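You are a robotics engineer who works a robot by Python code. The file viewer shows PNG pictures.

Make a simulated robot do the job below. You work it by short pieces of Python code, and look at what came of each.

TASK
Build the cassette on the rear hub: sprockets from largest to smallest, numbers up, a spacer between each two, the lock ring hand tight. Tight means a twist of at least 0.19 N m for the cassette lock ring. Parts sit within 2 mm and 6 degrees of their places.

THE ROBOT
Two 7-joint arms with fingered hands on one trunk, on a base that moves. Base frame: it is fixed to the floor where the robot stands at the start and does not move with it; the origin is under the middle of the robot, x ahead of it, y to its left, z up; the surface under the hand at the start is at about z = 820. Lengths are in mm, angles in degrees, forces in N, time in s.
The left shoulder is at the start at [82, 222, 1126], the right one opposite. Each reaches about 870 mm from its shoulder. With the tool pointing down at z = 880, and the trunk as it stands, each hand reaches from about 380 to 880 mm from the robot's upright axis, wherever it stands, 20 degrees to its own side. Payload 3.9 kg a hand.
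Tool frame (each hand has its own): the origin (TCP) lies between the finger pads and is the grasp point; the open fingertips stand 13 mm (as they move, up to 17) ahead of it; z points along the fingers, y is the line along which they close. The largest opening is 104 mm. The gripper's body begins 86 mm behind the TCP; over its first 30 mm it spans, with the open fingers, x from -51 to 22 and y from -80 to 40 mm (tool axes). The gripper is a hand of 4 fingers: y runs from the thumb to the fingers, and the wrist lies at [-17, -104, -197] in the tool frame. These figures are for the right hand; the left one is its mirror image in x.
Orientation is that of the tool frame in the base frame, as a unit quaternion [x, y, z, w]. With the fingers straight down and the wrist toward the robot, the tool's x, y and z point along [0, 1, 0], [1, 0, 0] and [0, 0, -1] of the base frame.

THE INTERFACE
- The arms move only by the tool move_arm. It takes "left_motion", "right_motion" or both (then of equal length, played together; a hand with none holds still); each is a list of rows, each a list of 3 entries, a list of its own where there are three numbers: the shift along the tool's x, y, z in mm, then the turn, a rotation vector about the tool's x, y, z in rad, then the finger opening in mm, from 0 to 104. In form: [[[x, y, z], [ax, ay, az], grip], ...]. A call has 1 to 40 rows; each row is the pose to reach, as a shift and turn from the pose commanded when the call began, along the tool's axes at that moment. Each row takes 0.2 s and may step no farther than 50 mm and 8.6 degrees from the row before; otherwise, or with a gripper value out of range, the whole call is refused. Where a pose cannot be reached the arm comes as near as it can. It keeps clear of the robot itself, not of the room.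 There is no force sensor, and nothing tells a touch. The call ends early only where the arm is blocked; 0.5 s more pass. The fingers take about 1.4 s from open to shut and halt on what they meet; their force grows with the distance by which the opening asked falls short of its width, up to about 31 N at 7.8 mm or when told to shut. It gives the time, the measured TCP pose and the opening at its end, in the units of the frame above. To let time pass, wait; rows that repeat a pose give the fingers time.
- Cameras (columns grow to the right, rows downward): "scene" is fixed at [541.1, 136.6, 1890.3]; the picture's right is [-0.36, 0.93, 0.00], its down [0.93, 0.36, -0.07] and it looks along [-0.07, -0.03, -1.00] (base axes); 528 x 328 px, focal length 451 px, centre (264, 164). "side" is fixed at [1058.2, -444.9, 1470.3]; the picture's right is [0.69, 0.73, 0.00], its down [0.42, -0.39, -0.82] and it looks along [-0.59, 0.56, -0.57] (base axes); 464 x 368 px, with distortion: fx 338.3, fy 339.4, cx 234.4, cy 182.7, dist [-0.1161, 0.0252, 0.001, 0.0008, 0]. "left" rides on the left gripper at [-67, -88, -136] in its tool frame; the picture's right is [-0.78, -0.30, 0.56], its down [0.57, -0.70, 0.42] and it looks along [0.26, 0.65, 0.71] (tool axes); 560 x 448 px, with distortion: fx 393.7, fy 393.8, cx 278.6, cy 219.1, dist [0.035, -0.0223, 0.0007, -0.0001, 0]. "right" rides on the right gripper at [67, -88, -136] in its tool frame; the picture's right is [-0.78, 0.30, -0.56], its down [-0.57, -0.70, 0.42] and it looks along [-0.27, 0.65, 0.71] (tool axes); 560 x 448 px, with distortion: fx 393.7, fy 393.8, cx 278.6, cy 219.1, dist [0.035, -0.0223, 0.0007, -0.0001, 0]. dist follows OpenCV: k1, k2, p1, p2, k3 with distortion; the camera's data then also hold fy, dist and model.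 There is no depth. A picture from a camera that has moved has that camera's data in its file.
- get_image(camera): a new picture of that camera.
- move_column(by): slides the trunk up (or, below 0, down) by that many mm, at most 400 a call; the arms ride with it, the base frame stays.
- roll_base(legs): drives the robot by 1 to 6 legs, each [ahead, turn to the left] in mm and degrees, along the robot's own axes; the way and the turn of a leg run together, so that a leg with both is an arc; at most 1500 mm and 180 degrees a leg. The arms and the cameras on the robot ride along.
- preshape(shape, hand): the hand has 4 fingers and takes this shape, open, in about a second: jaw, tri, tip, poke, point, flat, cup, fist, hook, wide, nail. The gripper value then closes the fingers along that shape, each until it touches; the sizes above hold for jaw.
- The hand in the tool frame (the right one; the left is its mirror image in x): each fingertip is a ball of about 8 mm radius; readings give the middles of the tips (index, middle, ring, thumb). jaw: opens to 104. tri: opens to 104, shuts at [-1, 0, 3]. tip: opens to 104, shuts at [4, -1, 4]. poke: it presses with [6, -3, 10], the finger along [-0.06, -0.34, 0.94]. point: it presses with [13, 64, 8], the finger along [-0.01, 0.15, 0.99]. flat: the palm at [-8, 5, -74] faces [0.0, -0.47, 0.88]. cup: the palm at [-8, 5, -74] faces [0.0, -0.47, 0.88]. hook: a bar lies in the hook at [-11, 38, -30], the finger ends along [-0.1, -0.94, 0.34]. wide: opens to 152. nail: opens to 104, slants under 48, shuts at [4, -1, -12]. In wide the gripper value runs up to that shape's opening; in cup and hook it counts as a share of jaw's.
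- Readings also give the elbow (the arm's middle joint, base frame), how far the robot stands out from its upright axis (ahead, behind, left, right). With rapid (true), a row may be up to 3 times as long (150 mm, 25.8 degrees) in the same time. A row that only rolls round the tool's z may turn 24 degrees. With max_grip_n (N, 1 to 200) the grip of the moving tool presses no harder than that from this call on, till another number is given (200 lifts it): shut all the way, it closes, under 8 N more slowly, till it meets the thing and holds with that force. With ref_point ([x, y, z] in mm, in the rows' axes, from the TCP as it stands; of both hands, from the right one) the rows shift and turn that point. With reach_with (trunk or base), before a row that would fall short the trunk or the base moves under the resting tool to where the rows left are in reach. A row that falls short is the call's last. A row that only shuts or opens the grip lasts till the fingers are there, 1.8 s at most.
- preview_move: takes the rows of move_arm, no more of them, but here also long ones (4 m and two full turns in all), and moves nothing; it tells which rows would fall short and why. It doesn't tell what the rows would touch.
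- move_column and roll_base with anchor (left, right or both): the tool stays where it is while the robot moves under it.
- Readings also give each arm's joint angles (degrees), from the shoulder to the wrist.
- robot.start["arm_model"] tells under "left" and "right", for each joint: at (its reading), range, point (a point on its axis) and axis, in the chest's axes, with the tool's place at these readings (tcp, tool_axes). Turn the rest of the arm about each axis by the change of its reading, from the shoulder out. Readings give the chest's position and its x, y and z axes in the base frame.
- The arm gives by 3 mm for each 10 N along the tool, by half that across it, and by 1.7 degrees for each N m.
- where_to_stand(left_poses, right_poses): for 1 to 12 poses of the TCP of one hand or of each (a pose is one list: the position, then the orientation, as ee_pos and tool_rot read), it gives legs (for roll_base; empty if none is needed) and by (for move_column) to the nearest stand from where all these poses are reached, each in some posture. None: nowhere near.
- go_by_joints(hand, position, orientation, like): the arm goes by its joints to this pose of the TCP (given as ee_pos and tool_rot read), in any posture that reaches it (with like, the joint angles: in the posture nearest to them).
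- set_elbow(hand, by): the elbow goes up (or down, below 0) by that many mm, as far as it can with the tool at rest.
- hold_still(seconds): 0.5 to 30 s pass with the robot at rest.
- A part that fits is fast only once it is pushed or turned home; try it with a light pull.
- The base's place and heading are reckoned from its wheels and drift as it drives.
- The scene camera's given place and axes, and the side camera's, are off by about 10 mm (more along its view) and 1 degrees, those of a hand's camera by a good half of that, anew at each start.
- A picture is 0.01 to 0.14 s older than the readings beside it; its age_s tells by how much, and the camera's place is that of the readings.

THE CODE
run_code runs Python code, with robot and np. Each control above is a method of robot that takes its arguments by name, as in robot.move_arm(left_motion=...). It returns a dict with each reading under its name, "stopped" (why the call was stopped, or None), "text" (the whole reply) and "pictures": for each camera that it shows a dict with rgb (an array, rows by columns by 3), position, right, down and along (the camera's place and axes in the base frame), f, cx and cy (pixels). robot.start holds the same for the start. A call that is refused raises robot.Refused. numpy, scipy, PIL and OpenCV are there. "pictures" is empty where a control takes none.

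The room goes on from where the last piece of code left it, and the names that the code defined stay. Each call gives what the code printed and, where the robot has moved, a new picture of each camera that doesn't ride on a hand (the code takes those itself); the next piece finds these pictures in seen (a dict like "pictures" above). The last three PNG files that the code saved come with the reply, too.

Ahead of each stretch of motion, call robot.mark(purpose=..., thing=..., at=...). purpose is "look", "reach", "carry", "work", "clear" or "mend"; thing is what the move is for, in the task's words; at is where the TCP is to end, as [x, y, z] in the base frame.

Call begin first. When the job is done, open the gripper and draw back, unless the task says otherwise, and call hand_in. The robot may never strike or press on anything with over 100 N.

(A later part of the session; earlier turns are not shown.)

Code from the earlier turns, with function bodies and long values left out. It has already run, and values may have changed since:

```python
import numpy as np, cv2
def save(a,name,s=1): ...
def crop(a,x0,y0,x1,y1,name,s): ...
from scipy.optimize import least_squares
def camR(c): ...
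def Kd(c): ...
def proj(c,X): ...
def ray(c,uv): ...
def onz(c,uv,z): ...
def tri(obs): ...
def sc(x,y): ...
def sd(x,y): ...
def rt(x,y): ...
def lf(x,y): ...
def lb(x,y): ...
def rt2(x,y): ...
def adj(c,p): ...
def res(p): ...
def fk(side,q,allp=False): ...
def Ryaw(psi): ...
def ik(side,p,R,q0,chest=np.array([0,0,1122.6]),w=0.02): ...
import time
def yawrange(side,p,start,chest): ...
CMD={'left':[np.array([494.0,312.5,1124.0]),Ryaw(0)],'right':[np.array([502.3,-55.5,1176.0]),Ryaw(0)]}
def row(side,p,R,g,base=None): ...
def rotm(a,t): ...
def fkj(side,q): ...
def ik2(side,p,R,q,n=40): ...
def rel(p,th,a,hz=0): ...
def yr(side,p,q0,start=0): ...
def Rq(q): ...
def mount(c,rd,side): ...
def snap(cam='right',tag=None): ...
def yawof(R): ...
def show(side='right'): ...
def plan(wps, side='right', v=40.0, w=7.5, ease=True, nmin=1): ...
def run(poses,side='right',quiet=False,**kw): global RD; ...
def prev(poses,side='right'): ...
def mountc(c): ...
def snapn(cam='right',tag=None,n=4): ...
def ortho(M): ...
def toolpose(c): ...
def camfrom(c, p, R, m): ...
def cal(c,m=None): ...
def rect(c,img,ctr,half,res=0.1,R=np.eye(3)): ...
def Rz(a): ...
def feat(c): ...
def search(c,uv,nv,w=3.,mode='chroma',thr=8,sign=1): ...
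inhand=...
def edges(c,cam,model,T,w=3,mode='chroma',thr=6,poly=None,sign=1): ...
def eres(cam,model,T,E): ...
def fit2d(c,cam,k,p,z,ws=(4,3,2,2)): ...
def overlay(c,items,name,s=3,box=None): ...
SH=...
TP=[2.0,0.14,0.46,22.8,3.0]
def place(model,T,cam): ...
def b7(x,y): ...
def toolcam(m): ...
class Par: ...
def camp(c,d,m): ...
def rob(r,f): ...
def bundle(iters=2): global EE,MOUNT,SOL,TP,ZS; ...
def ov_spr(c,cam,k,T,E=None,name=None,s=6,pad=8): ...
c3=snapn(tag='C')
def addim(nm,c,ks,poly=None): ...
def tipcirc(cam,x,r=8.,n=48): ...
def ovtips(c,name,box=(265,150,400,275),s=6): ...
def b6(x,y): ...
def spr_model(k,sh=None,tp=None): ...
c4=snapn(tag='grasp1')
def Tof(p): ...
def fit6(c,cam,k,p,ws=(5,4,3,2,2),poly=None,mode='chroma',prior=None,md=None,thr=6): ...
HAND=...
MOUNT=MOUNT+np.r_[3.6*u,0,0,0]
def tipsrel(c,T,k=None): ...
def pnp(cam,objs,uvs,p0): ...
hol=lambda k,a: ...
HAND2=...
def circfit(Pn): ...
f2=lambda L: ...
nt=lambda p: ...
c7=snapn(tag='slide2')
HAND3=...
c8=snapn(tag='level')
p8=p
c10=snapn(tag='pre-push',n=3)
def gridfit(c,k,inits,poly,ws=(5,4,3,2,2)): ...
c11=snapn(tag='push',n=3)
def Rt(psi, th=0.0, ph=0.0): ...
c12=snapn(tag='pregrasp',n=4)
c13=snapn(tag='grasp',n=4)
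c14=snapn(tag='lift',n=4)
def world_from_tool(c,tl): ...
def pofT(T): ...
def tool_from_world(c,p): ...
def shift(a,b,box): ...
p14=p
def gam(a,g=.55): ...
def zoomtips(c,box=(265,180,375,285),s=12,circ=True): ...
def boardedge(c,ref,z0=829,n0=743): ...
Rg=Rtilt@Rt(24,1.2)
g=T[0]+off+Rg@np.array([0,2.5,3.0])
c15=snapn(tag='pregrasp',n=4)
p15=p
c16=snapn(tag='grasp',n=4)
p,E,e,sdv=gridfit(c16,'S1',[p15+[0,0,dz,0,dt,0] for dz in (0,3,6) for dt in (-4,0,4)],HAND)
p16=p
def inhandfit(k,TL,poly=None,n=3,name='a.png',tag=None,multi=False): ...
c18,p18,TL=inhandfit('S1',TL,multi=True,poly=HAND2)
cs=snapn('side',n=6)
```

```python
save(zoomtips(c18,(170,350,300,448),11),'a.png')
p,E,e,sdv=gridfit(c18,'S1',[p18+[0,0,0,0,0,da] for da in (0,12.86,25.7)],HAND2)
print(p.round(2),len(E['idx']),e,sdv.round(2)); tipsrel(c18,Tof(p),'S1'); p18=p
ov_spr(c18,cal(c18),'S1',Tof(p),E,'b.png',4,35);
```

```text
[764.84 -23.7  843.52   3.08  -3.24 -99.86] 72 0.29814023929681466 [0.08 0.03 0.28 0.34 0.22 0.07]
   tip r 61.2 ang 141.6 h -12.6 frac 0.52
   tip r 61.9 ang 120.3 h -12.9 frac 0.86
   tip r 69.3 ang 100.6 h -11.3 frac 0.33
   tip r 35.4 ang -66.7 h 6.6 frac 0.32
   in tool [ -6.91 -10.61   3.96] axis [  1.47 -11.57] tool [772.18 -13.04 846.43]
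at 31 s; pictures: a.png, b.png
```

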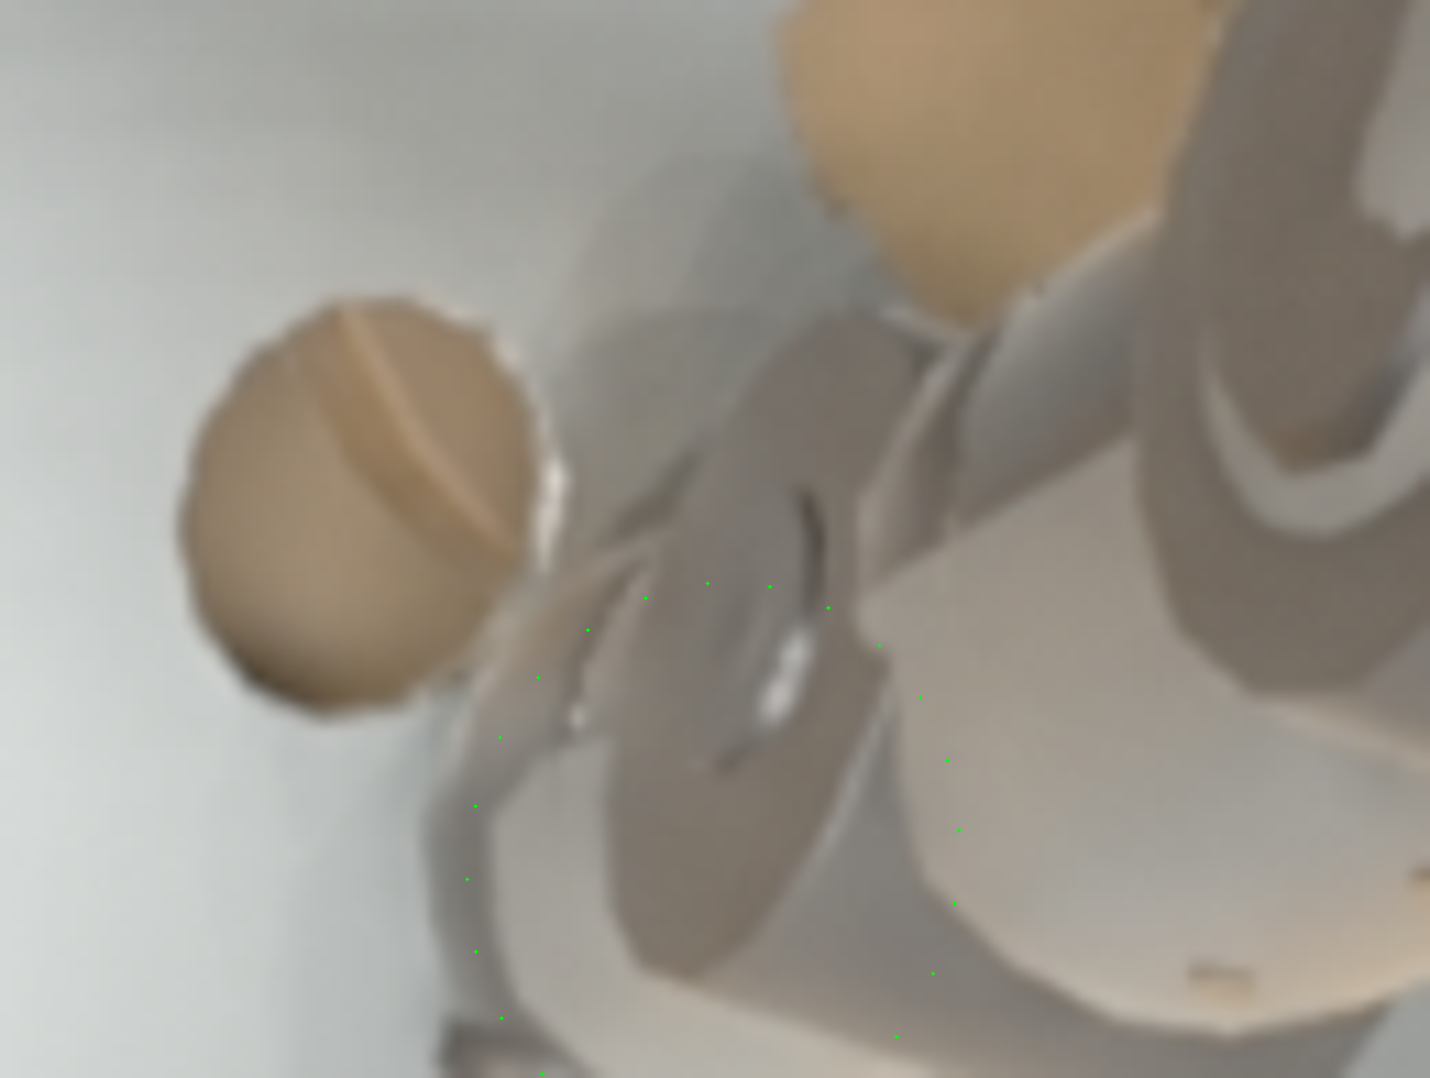

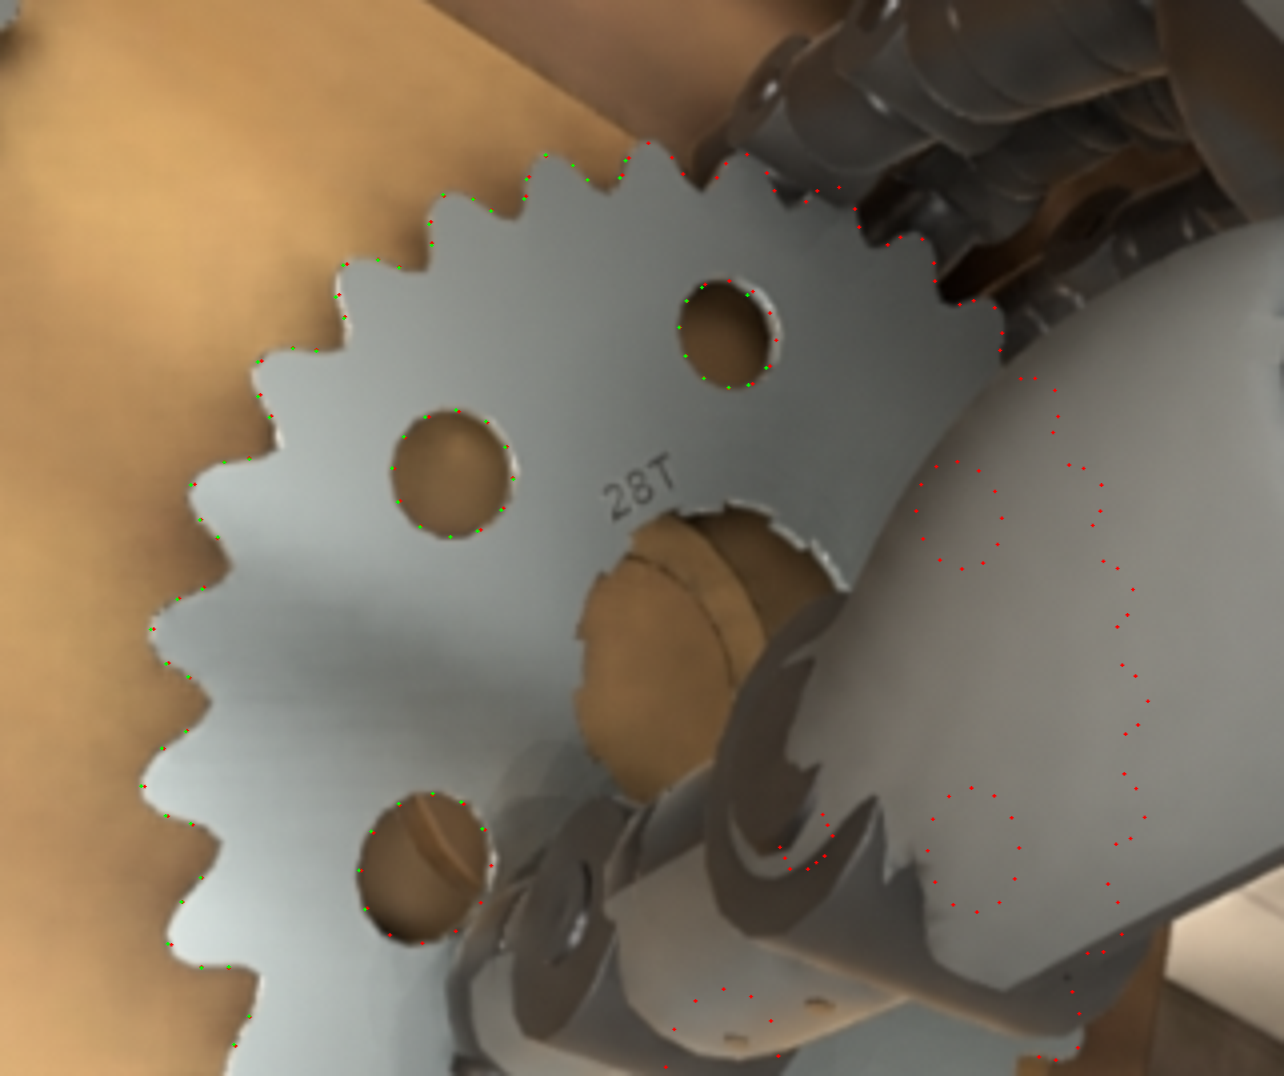

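```python
robot.mark(purpose="mend",thing="largest sprocket (28T)",at=[776,-31,866])
p0,R0=CMD['right']
ps=[(p0+[0,0,2.5],R0,118),(p0+[1,0.5,6],R0,122)]
run(ps,quiet=True)
ps=plan([(p0+[1,0,18],Rt(18,-6),122),([772,-24,869],Rt(-10,-2),104),([776,-31,866],Rt(-33,-1.4),94)],v=12,w=7)
print(prev(ps)); run(ps)
c19=snapn(tag='look',n=4)
save(c19['rgb'],'right.png',2)
p,E,e,sdv=gridfit(c19,'S1',[[765+dx,-23.7+dy,839.5,5*s,7.5*s,-99.9] for dx in (-3,0,3) for dy in (-3,0,3) for s in (1,.6)],HAND3)
print(p.round(2),len(E['idx']),e,sdv.round(2)); tipsrel(c19,Tof(p),'S1'); p19=p
ov_spr(c19,cal(c19),'S1',Tof(p),E,'a.png',4,35);
```

```text
every row is in reach
right fingertips at the last pose, as now bent (base frame): [[837.0, -57.0, 865.0], [827.0, -79.0, 866.0], [812.0, -99.0, 869.0], [718.0, 6.0, 872.0]]
t 34.3 stop None pos [775.8, -31.8, 866.9] d [-0.2 -0.8  0.9] yaw -32.8 drot [0.02 0.03 0.23] grip 92.8
   tips [[10.5, 50.9, 4.7], [-11.0, 54.6, 3.4], [-34.0, 55.2, -0.1], [0.5, -56.6, 2.7]] q [63.5, 67.3, -61.0, 78.9, -127.7, 83.5, -94.4] elbow [478.9, -265.7, 1117.0] chest [37.0, 8.4, 1123.3]
[764.92 -24.79 840.66   5.1    7.42 -99.76] 112 0.2606163675070588 [0.04 0.08 0.2  0.09 0.13 0.03]
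   tip r 60.5 ang 76.9 h 29.7 frac 0.49
   tip r 64.1 ang 57.0 h 31.5 frac 0.94
   tip r 71.9 ang 38.7 h 35.1 frac 0.52
   tip r 47.2 ang -113.1 h 17.6 frac 0.71
   in tool [  0.35 -12.12  26.32] axis [-0.18  7.52] tool [775.47 -32.02 866.66]
at 34 s; pictures: scene, side, right.png, a.png
```

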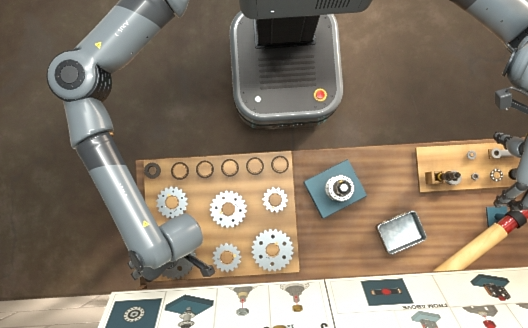

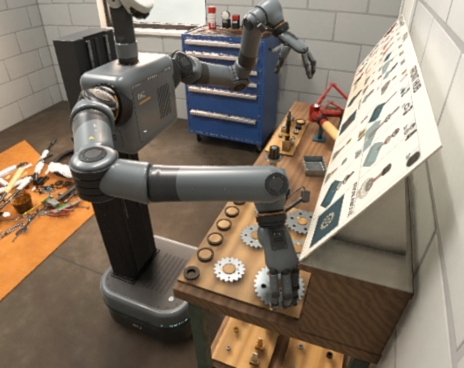

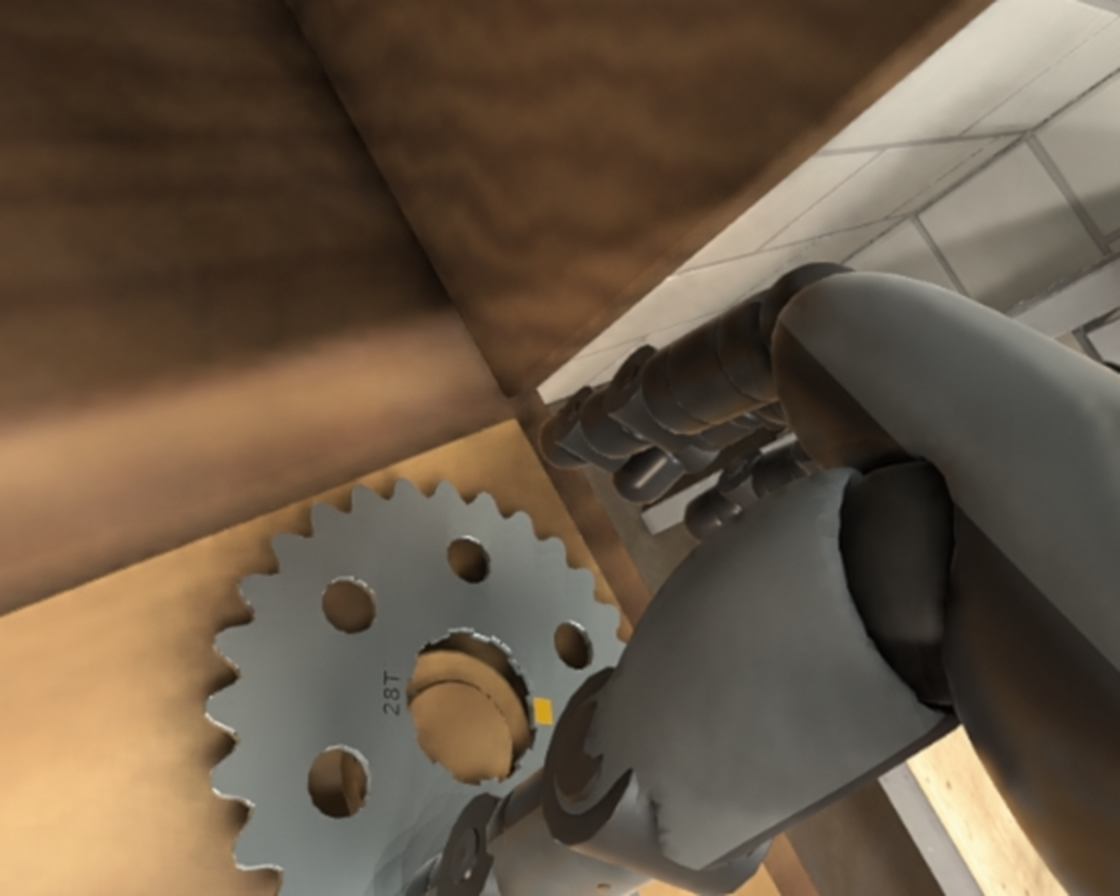

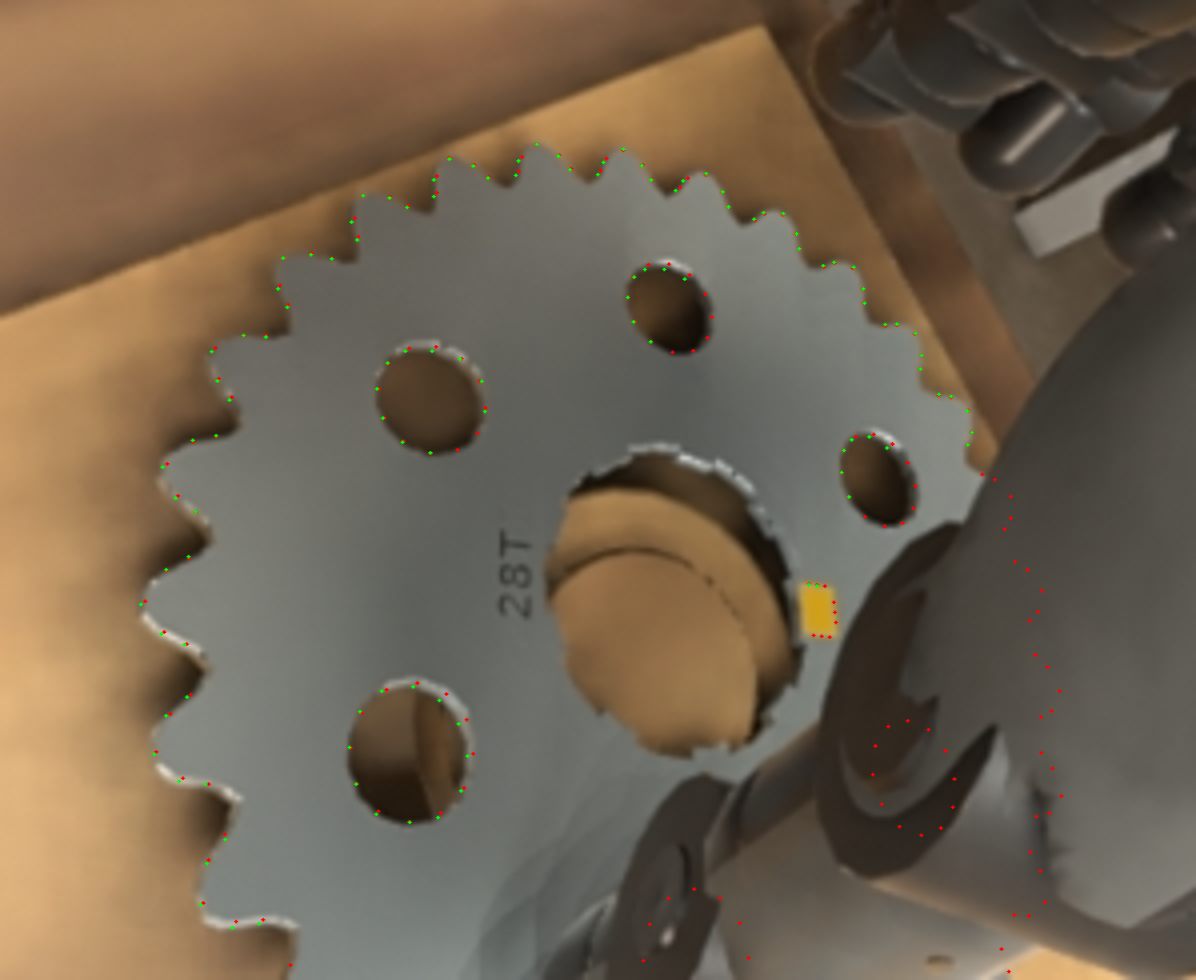

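```python
md=spr_model('S1'); uv=proj(cal(c19),Tof(p19)[0]+md[0]@Tof(p19)[1][:,:2].T); x0,y0=np.maximum(uv.min(0)-35,0).astype(int)
pe=np.array([(556,590),(590,560),(640,548),(690,565),(735,615),(755,680),(752,730)])/4-.5+[x0,y0]
for z in (838.5,839.5): print(circfit(onz(cal(c19),pe,z)))
re=np.array([(580,492),(640,488),(700,510),(750,560),(785,620)])/4-.5+[x0,y0]
for z in (836.5,837.5): print(circfit(onz(cal(c19),re,z)))
print('camera',nt(cal(c19)['position']))
Rg=Rt(-33,-1.4); eyh=Ryaw(-33)[:,1]
g=np.array([765.0,-24.6,847.3])+12.5*eyh
robot.mark(purpose="mend",thing="largest sprocket (28T)",at=list(g-17*eyh))
run([(np.r_[g[:2],z],Rg,97) for z in (862,856,851,848.5,847.3)])
time.sleep(.2)
c20=snapn(tag='level',n=3)
p,E,e,sdv=gridfit(c20,'S1',[[765,-24.5,841.5+.43*t,-t*.56,-t*.83,-99.8] for t in (0,2,4,6,8)],HAND3)
print(p.round(2),len(E['idx']),e,sdv.round(2)); tipsrel(c20,Tof(p),'S1'); p20=p
ov_spr(c20,cal(c20),'S1',Tof(p),E,'a.png',4,35);
```

```text
(array([755.91959599, -19.65917593]), np.float64(14.630128363265891))
(array([755.86032545, -19.12965246]), np.float64(14.542866732298188))
(array([755.60651186, -18.82448991]), np.float64(22.492758319884548))
(array([755.54978541, -18.30612849]), np.float64(22.360181422772182))
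camera (np.float64(704.4), np.float64(-253.7), np.float64(1006.2))
t 35.7 stop None pos [774.5, -32.1, 847.9] d [-1.  -0.7  0.6] yaw -32.6 drot [-0.03  0.13  0.39] grip 96.9
   tips [[11.5, 56.3, 3.5], [-10.9, 55.9, 4.0], [-34.4, 56.2, 0.0], [0.5, -57.0, 2.5]] q [62.3, 66.3, -61.7, 78.2, -128.5, 81.9, -93.5] elbow [479.1, -264.4, 1108.9] chest [36.8, 8.3, 1123.3]
[763.   -22.89 845.66  -3.03  -3.41 -99.61] 62 0.30915584907174953 [0.07 0.08 0.44 0.38 0.4  0.07]
   tip r 71.6 ang 75.9 h -8.1 frac 0.41
   tip r 71.2 ang 57.9 h -8.9 frac 0.01
   tip r 79.1 ang 40.9 h -5.3 frac 0.69
   tip r 41.8 ang -112.9 h 4.6 frac 0.73
   in tool [  0.51 -14.94   2.72] axis [ 0.82 -6.01] tool [775.37 -31.41 847.98]
at 36 s; pictures: scene, side, a.png
```

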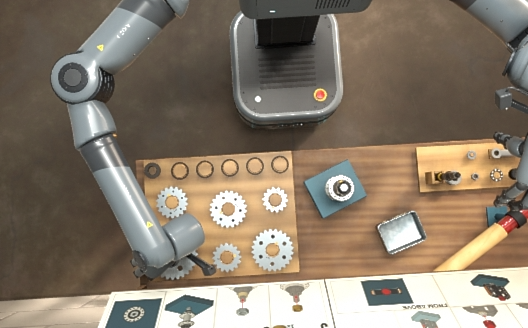

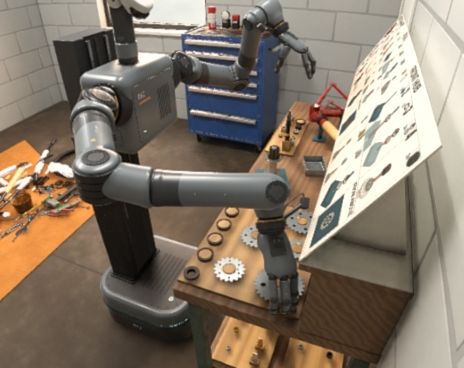

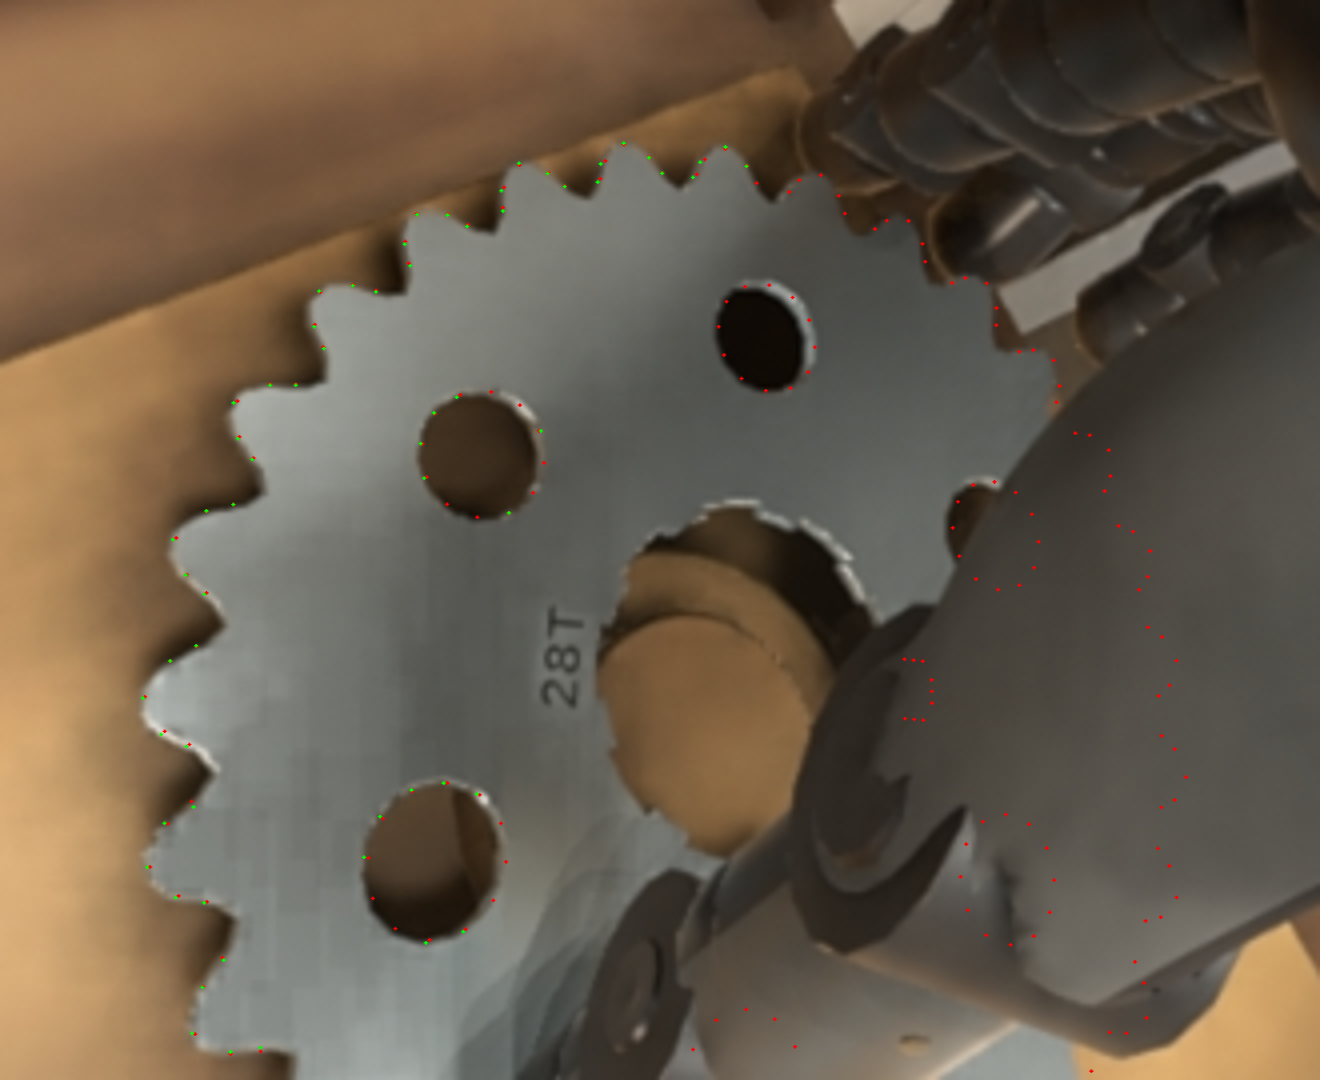

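```python
p0=CMD['right'][0].copy(); dv=np.array([-np.cos(np.radians(-31)),-np.sin(np.radians(-31)),0])
run([(p0+dv*s_,Rg,97) for s_ in (3,7,10.5,13)])
time.sleep(.2)
c21=snapn(tag='push',n=3)
p,E,e,sdv=gridfit(c21,'S1',[[765+dv[0]*s_,-24.5+dv[1]*s_,841.5+.35*t,-t*.56,-t*.83,-99.8] for t in (0,3,6) for s_ in (4,7,10)],HAND3)
print(p.round(2),len(E['idx']),e,sdv.round(2)); tipsrel(c21,Tof(p),'S1'); p21=p
ov_spr(c21,cal(c21),'S1',Tof(p),E,'a.png',4,35);
```

```text
t 36.9 stop None pos [761.7, -26.6, 847.2] d [-2.6 -1.9 -0.1] yaw -32.6 drot [0.12 0.08 0.38] grip 97.0
   tips [[11.5, 56.3, 3.5], [-10.9, 55.9, 4.0], [-34.4, 56.2, 0.0], [0.5, -57.0, 2.5]] q [62.1, 66.7, -61.9, 81.0, -128.7, 83.2, -91.4] elbow [479.6, -266.8, 1113.0] chest [36.8, 8.3, 1123.3]
numpy/_core/fromnumeric.py:3860: RuntimeWarning: Mean of empty slice.
  return _methods._mean(a, axis=axis, dtype=dtype,
numpy/_core/_methods.py:144: RuntimeWarning: invalid value encountered in scalar divide
  ret = ret.dtype.type(ret / rcount)
[756.13 -17.57 840.07  -0.03   0.73 -98.03] 73 0.31799517794842797 [0.05 0.07 0.25 0.17 0.21 0.05]
   tip r 67.6 ang 73.4 h 2.6 frac 0.21
   tip r 67.8 ang 54.3 h 1.9 frac 0.73
   tip r 76.2 ang 36.7 h 5.7 frac 0.36
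   tip r 46.3 ang -112.7 h 5.1 frac 0.75
   in tool [  2.06 -10.62   6.95] axis [ 0.52 -0.8 ] tool [764.09 -25.14 846.75]
at 37 s; pictures: scene, side, a.png
```

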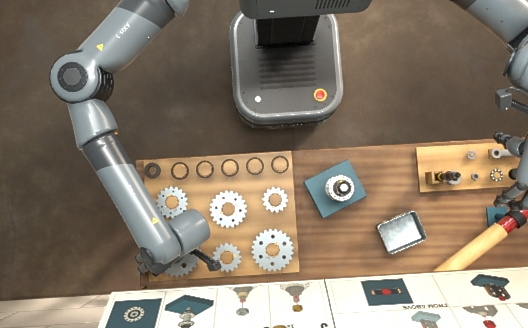

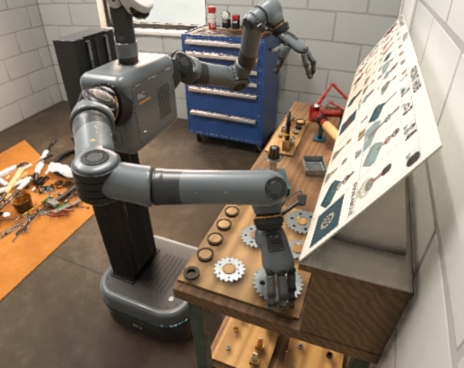

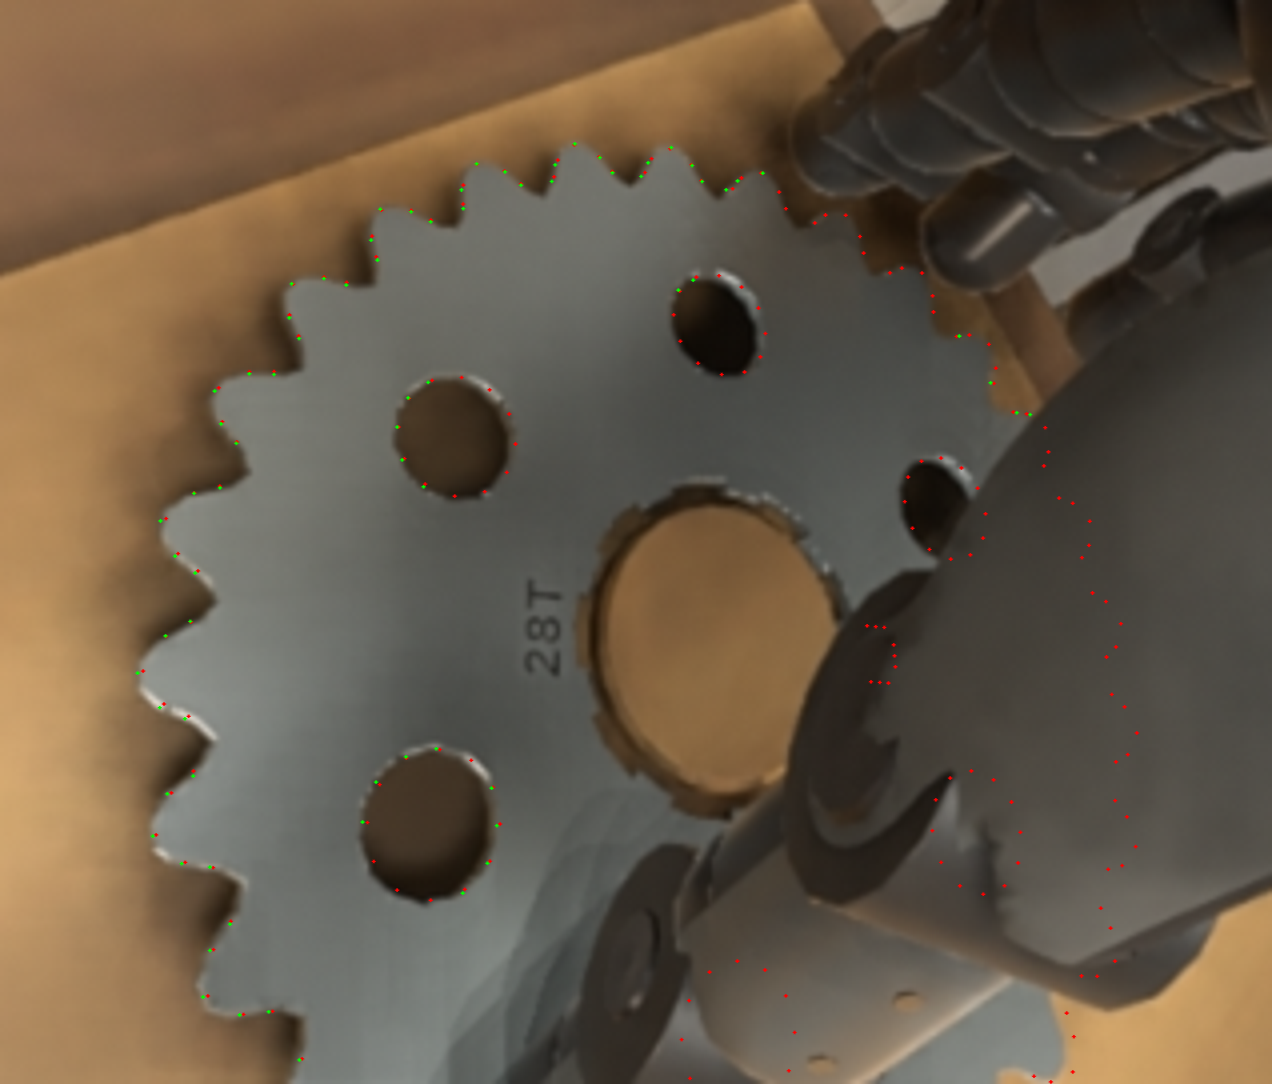

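```python
def edges(c,cam,model,T,w=3,mode='mix',thr=6,poly=None,sign=1):
    Pw,Nw,face=place(model,T,cam); Pw=Pw-np.outer(face*model[3],T[1][:,2])
    Tw=np.cross(T[1][:,2],Nw); uv=proj(cam,Pw); tv=proj(cam,Pw+.1*Tw)-uv; nv=np.c_[tv[:,1],-tv[:,0]]; nv/=np.linalg.norm(nv,axis=1)[:,None]
    nv*=np.sign(np.einsum('ij,ij->i',nv,proj(cam,Pw+.1*Nw)-uv))[:,None]
    wt=np.ones(len(uv))
    if mode=='mix' or (mode=='chroma' and w<=2.5):
        m,ok=search(c,uv,nv,w,'chroma',thr,sign); m2,ok2=search(c,uv,nv,w,'mag',thr,sign)
        m[~face]=m2[~face]; ok[~face]=ok2[~face]; wt[face]=WF
    else: m,ok=search(c,uv,nv,w,mode,thr,sign)
    ok&=~inhand(uv,poly)
    ok&=((Pw-cam['position'])@cam['along']>.75*np.linalg.norm(Pw-cam['position'],axis=1))
    return dict(m=m[ok],nv=nv[ok],idx=np.where(ok)[0],face=face[ok],wt=wt[ok])
WF=.5
def eres(cam,model,T,E):
    pts=model[0][E['idx']]; Pw=T[0]+pts@T[1][:,:2].T-np.outer(E['face']*model[3],T[1][:,2])
    return np.einsum('ij,ij->i',proj(cam,Pw)-E['m'],E['nv'])*E['wt']
# shape-only refinement on many S1 and S5 pictures, each with a free pose, S1's size tied to the pitch formula via multi-view bundle later
S1set=[(c3,[754,-17.6,839,0,0,-104.5],HAND3),(c8,p8,HAND3),(c12,[754.6,-19.7,839,0,0,-93.8],HAND),(c13,[755.3,-19.8,839,0,.5,-93.6],HAND),(c14,p14,HAND),(c15,p15,HAND),(c16,p16,HAND),(c18,p18,HAND2),(c19,p19,HAND3),(c20,p20,HAND3),(c21,p21,HAND3)]
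for rep in range(2):
    fits=[fit6(c,cal(c),'S1',q,ws=(2.5,2,2),poly=pl) for c,q,pl in S1set]
    pr=Par({**{i:f[0] for i,f in enumerate(fits)},'sh':SH['S1'],'tp':TP}); cams_=[cal(c) for c,_,_ in S1set]
    def f(x):
        v=pr.un(x); md=spr_model('S1',v['sh'],v['tp'])
        return np.concatenate([rob(eres(cams_[i],md,Tof(v[i]),fits[i][1])/.3,1) for i in range(len(fits))]+[[(v['sh'][2]-36.27)/.001,(v['sh'][1]-5.5)/.05]])
    s=least_squares(f,pr.x0,x_scale='jac',max_nfev=10); v=pr.un(s.x); SH['S1']=v['sh']; TP=v['tp']
    print(v['sh'].round(2),v['tp'].round(3))
    S1set=[(c,v[i],pl) for i,(c,q,pl) in enumerate(S1set)]
for i,(c,q,pl) in enumerate(S1set):
    e=eres(cams_[i],spr_model('S1'),Tof(q),fits[i][1]); print(c['tag'],q.round(2),len(e),np.median(np.abs(e)).round(2))
```

```text
[58.49  5.5  36.27  6.36 -6.46] [ 0.443  0.139  0.399 21.82   3.047]
[58.5   5.5  36.27  6.37 -6.45] [ 0.373  0.139  0.401 21.815  3.044]
C [ 753.71  -17.64  840.97    0.01    0.13 -104.53] 124 0.1
level [ 746.21  -20.37  842.56    0.04    0.02 -102.54] 96 0.11
pregrasp [754.43 -19.59 838.95   0.11   0.05 -93.75] 94 0.11
grasp [755.   -19.7  839.24  -0.27   0.54 -93.58] 92 0.1
lift [769.54 -14.08 839.42  -1.02   9.06 -94.  ] 123 0.12
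pregrasp [773.71 -13.73 839.41  -0.59   7.12 -96.02] 85 0.1
grasp [774.33 -14.53 839.98  -1.59   9.11 -96.24] 91 0.11
None [764.82 -23.59 843.1    3.44  -3.81 -99.83] 73 0.08
look [764.84 -24.61 840.85   4.91   7.34 -99.76] 116 0.12
level [763.06 -22.9  844.7   -2.56  -4.66 -99.41] 74 0.12
push [756.16 -17.56 839.22   0.06  -0.32 -97.95] 89 0.12
at 37 s; pictures: none, as the robot has not moved
```

```python
for (c,q,pl) in S1set[1:]:
    print(c['tag'],c['rd']['time_s']); tipsrel(c,Tof(q),'S1')
for c,q,pl in [(c7,[745.5,-21.5,840.8,2.3,-8.6,-102.8],HAND3),(c10,[747.4,-24.6,843.5,1,5.8,-94.3],HAND3),(c11,[754.2,-20,838.8,0,1.6,-94],HAND3),(c4,[751,-18.5,839,0,.4,-104.5],HAND)]:
    o=fit6(c,cal(c),'S1',q,ws=(3,2.5,2,2),poly=pl); print(c['tag'],o[0].round(2),round(o[2],2)); tipsrel(c,Tof(o[0]),'S1')
```

```text
level 18.1
   tip r 21.7 ang 154.4 h 7.4 frac 0.51
   tip r 20.9 ang 90.1 h 7.2 frac 0.51
   tip r 37.4 ang 51.7 h 9.6 frac 0.52
   tip r 99.6 ang -67.7 h 8.2 frac 0.24
   in tool [-2.4  40.07 11.01] axis [-0.16  0.55] tool [706.34 -25.79 853.18]
pregrasp 23.6
   tip r 71.8 ang 128.3 h 5.9 frac 0.48
   tip r 72.6 ang 108.1 h 4.6 frac 0.91
   tip r 80.1 ang 89.5 h 6.7 frac 0.46
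   tip r 70.5 ang -62.9 h 2.3 frac 0.61
   in tool [ 0.32 -0.77  0.06] axis [-0.2  1.3] tool [755.26 -19.59 839.03]
grasp 24.9
   tip r 62.8 ang 128.6 h 1.8 frac 0.51
   tip r 64.7 ang 107.3 h 1.5 frac 0.85
   tip r 67.2 ang 85.9 h 0.9 frac 0.18
   tip r 63.0 ang -63.8 h -1.8 frac 0.54
   in tool [-0.38  1.27  0.71] axis [-0.03  2.09] tool [753.67 -19.86 839.92]
lift 26.2
   tip r 37.3 ang 142.4 h 28.9 frac 0.57
   tip r 34.5 ang 105.2 h 28.9 frac 0.68
   tip r 46.5 ang 75.4 h 31.7 frac 0.37
   tip r 80.8 ang -65.0 h 9.5 frac 0.44
   in tool [-2.58 19.41 25.45] axis [-2.66 10.13] tool [750.08 -19.54 864.36]
pregrasp 27.8
   tip r 67.3 ang 132.9 h -2.8 frac 0.84
   tip r 69.3 ang 112.4 h -3.3 frac 0.24
   tip r 78.0 ang 93.9 h 0.3 frac 0.81
   tip r 66.4 ang -61.2 h -3.6 frac 0.74
   in tool [-1.76  1.74 -5.64] axis [ 0.71 -0.85] tool [770.63 -12.85 834.15]
grasp 29.2
   tip r 62.7 ang 135.5 h -1.4 frac 0.04
   tip r 62.5 ang 113.0 h -1.3 frac 0.29
   tip r 64.2 ang 90.6 h -1.5 frac 0.55
   tip r 62.9 ang -61.2 h -3.1 frac 0.74
   in tool [-3.06  1.17 -1.65] axis [0.79 1.76] tool [771.81 -12.22 838.65]
None 30.9
   tip r 61.0 ang 141.5 h -12.9 frac 0.51
   tip r 61.8 ang 120.2 h -13.2 frac 0.85
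   tip r 69.2 ang 100.4 h -11.6 frac 0.31
   tip r 35.3 ang -66.6 h 7.4 frac 0.32
   in tool [ -6.82 -10.52   4.38] axis [  1.37 -12.23] tool [772.18 -13.04 846.43]
look 34.3
   tip r 60.8 ang 76.7 h 29.4 frac 0.47
   tip r 64.4 ang 56.9 h 31.1 frac 0.93
   tip r 72.3 ang 38.7 h 34.7 frac 0.51
   tip r 47.0 ang -113.0 h 17.6 frac 0.72
   in tool [  0.45 -12.28  26.13] axis [-0.07  7.35] tool [775.47 -32.02 866.66]
level 35.7
   tip r 71.5 ang 75.6 h -8.3 frac 0.38
   tip r 71.2 ang 57.6 h -8.7 frac 0.98
   tip r 79.1 ang 40.6 h -4.6 frac 0.66
   tip r 41.7 ang -113.1 h 6.2 frac 0.70
   in tool [  0.54 -14.86   3.67] axis [-0.24 -6.8 ] tool [775.37 -31.41 847.98]
push 36.9
   tip r 67.6 ang 73.3 h 2.4 frac 0.20
   tip r 67.8 ang 54.2 h 1.9 frac 0.72
   tip r 76.3 ang 36.7 h 6.0 frac 0.36
   tip r 46.3 ang -112.8 h 6.6 frac 0.73
   in tool [  2.08 -10.58   7.8 ] axis [-0.13 -1.64] tool [764.09 -25.14 846.75]
slide2 [ 745.6   -21.48  840.26    2.46   -9.25 -102.82] 0.1
   tip r 86.5 ang 124.3 h -16.8 frac 0.17
   tip r 87.3 ang 109.5 h -17.1 frac 0.02
   tip r 92.3 ang 93.9 h -14.6 frac 0.80
   tip r 29.9 ang -73.0 h 6.7 frac 0.82
   in tool [ -3.67 -30.2    2.14] axis [ -0.6 -10. ] tool [774.52 -11.97 842.14]
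pre-push [747.12 -24.5  844.21   0.54   5.35 -94.24] 0.1
   tip r 50.9 ang 128.3 h 7.1 frac 0.48
   tip r 51.5 ang 102.9 h 7.8 frac 0.51
   tip r 61.1 ang 79.6 h 11.1 frac 0.70
   tip r 66.3 ang -66.1 h -0.5 frac 0.36
   in tool [-0.41  6.72  6.99] axis [-2.29  4.93] tool [740.65 -26.43 851.19]
push [754.07 -19.9  838.93   0.06   1.08 -94.02] 0.13
   tip r 54.9 ang 128.0 h 7.9 frac 0.46
   tip r 54.4 ang 104.2 h 7.9 frac 0.60
   tip r 64.0 ang 82.1 h 10.3 frac 0.88
   tip r 62.8 ang -67.5 h 7.8 frac 0.25
   in tool [-1.57  3.19 10.77] axis [-0.39  1.02] tool [750.54 -19.53 849.7 ]
grasp1 [ 750.92  -18.27  839.09    0.17    0.06 -104.49] 0.12
   tip r 62.2 ang 129.0 h 3.2 frac 0.53
   tip r 62.2 ang 107.6 h 3.4 frac 0.87
   tip r 64.0 ang 86.8 h 5.7 frac 0.26
   tip r 61.5 ang -67.4 h 5.1 frac 0.26
   in tool [-2.58 -0.01  5.23] axis [-0.14 -0.05] tool [750.44 -15.74 844.32]
at 37 s; pictures: none, as the robot has not moved
```

```python
g=np.array([756.3,-17.8,834.6]); Rg=Rt(-4,1.4)
robot.mark(purpose="reach",thing="largest sprocket (28T)",at=list(g))
p0=CMD['right'][0].copy()
ps=[(p0+[-1,1,5],Rt(-31,-1),121)]
CM0=[v.copy() for v in CMD['right']]; CMD['right']=[ps[0][0],ps[0][1]]
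ps+=plan([(np.r_[g[:2],852],Rt(-8,1.2),121),(np.r_[g[:2],844],Rg,121),(g+[0,0,1],Rg,121)],v=7,w=7,ease=False); CMD['right']=CM0
ps=[(a,b,121) for a,b,_ in ps]
run(ps)
c22=snapn(tag='pregrasp',n=4)
p,E,e,sdv=gridfit(c22,'S1',[[756,-17.6,839,0,0,-98]],HAND)
print(p.round(2),len(E['idx']),e,sdv.round(2)); tipsrel(c22,Tof(p),'S1'); p22=p
ov_spr(c22,cal(c22),'S1',Tof(p),E,'a.png',4,35);
```

```text
t 38.8 stop None pos [755.4, -19.0, 834.7] d [-0.9 -1.2 -0.9] yaw -3.8 drot [-0.03  0.18  0.19] grip 117.2
   tips [[13.4, 64.4, 0.1], [-11.3, 68.5, -1.0], [-35.4, 68.8, -4.9], [0.3, -68.6, -4.0]] q [57.5, 74.5, -62.6, 89.4, -127.2, 62.7, -112.0] elbow [459.8, -303.9, 1115.9] chest [36.8, 8.3, 1123.3]
[754.63 -19.66 840.     0.26  -0.15 -97.96] 80 0.1274372076457267 [0.09 0.05 0.16 0.15 0.12 0.06]
   tip r 67.0 ang 106.0 h -2.8 frac 0.74
   tip r 70.5 ang 85.2 h -1.5 frac 0.13
   tip r 78.1 ang 67.5 h 2.5 frac 0.75
   tip r 67.5 ang -86.6 h -1.6 frac 0.77
   in tool [-0.48 -1.07 -4.09] axis [-0.33  1.25] tool [755.83 -19.27 835.94]
at 39 s; pictures: scene, side, a.png
```

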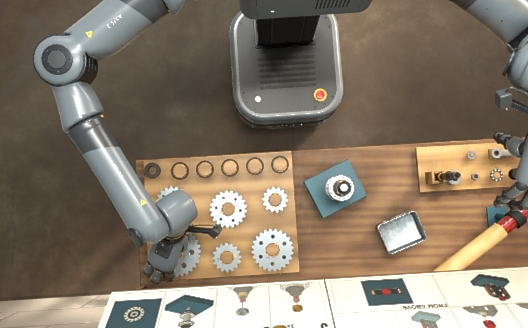

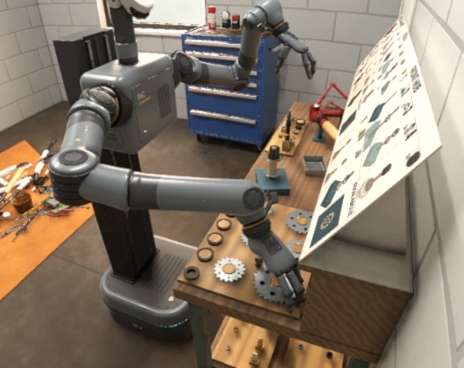

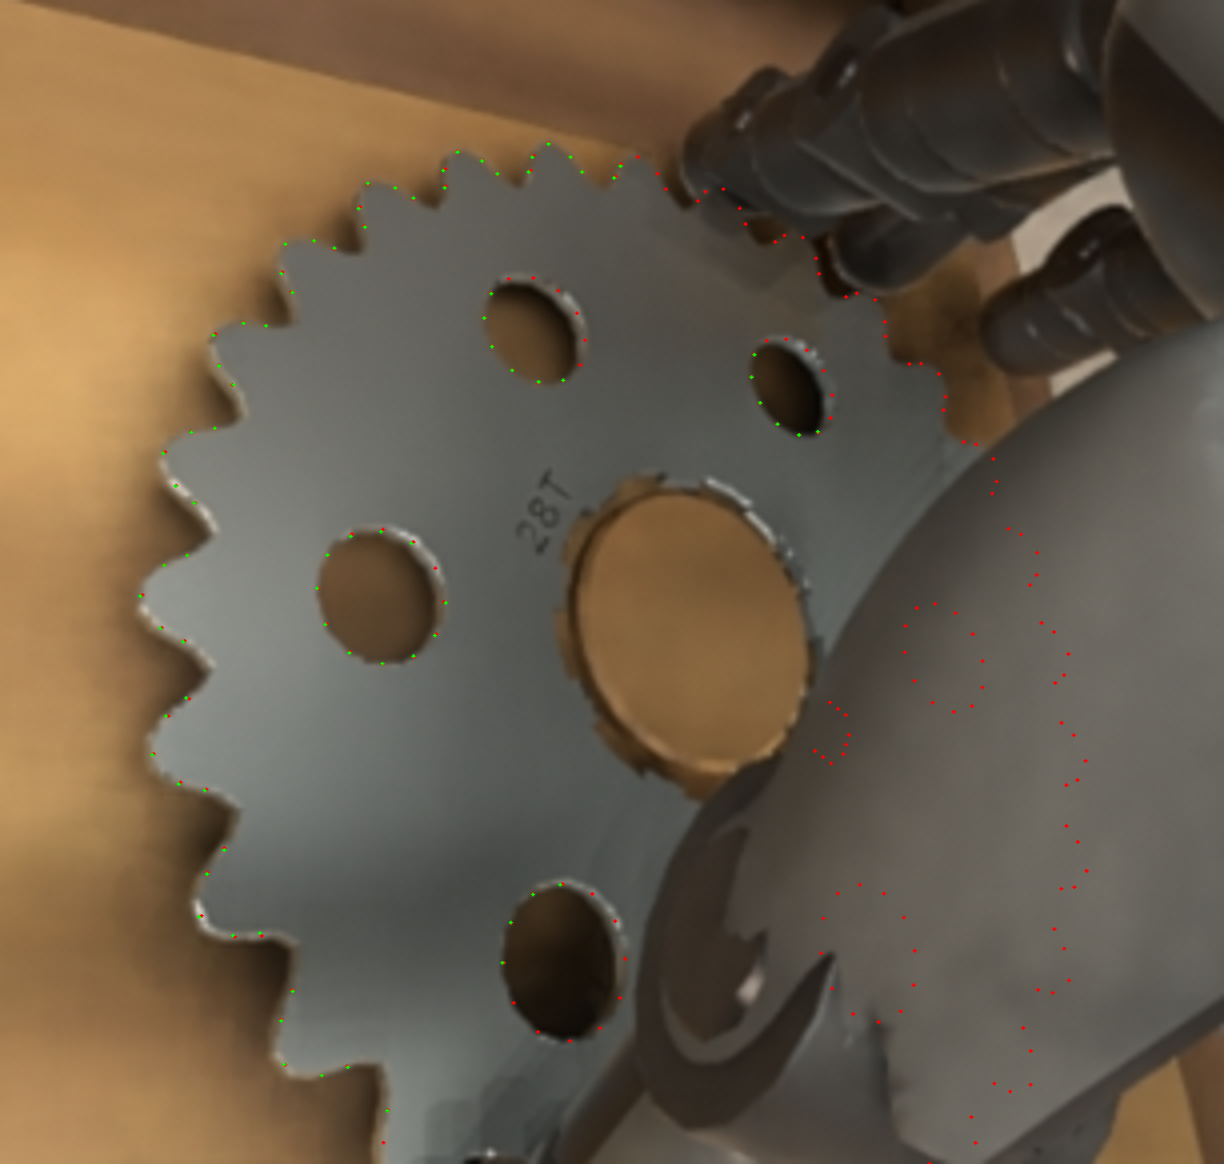

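```python
def zoomfit(c,k,p,box=(265,170,385,285),s=11):
    d=dict(rgb=gam(c['img'])); tc=toolcam(MOUNT); T=Tof(p); md=spr_model(k)
    return overlay(d,[(tipcirc(tc,np.array(x),n=24),(0,255,0)) for x in c['rd']['right_fingertips']]+[(proj(cal(c),T[0]+md[0]@T[1][:,:2].T),(255,0,0))],None,s,box)
save(zoomfit(c22,'S1',p22),'a.png'); save(zoomfit(c16,'S1',S1set[6][1]),'b.png')
```

```text
at 39 s; pictures: a.png, b.png
```

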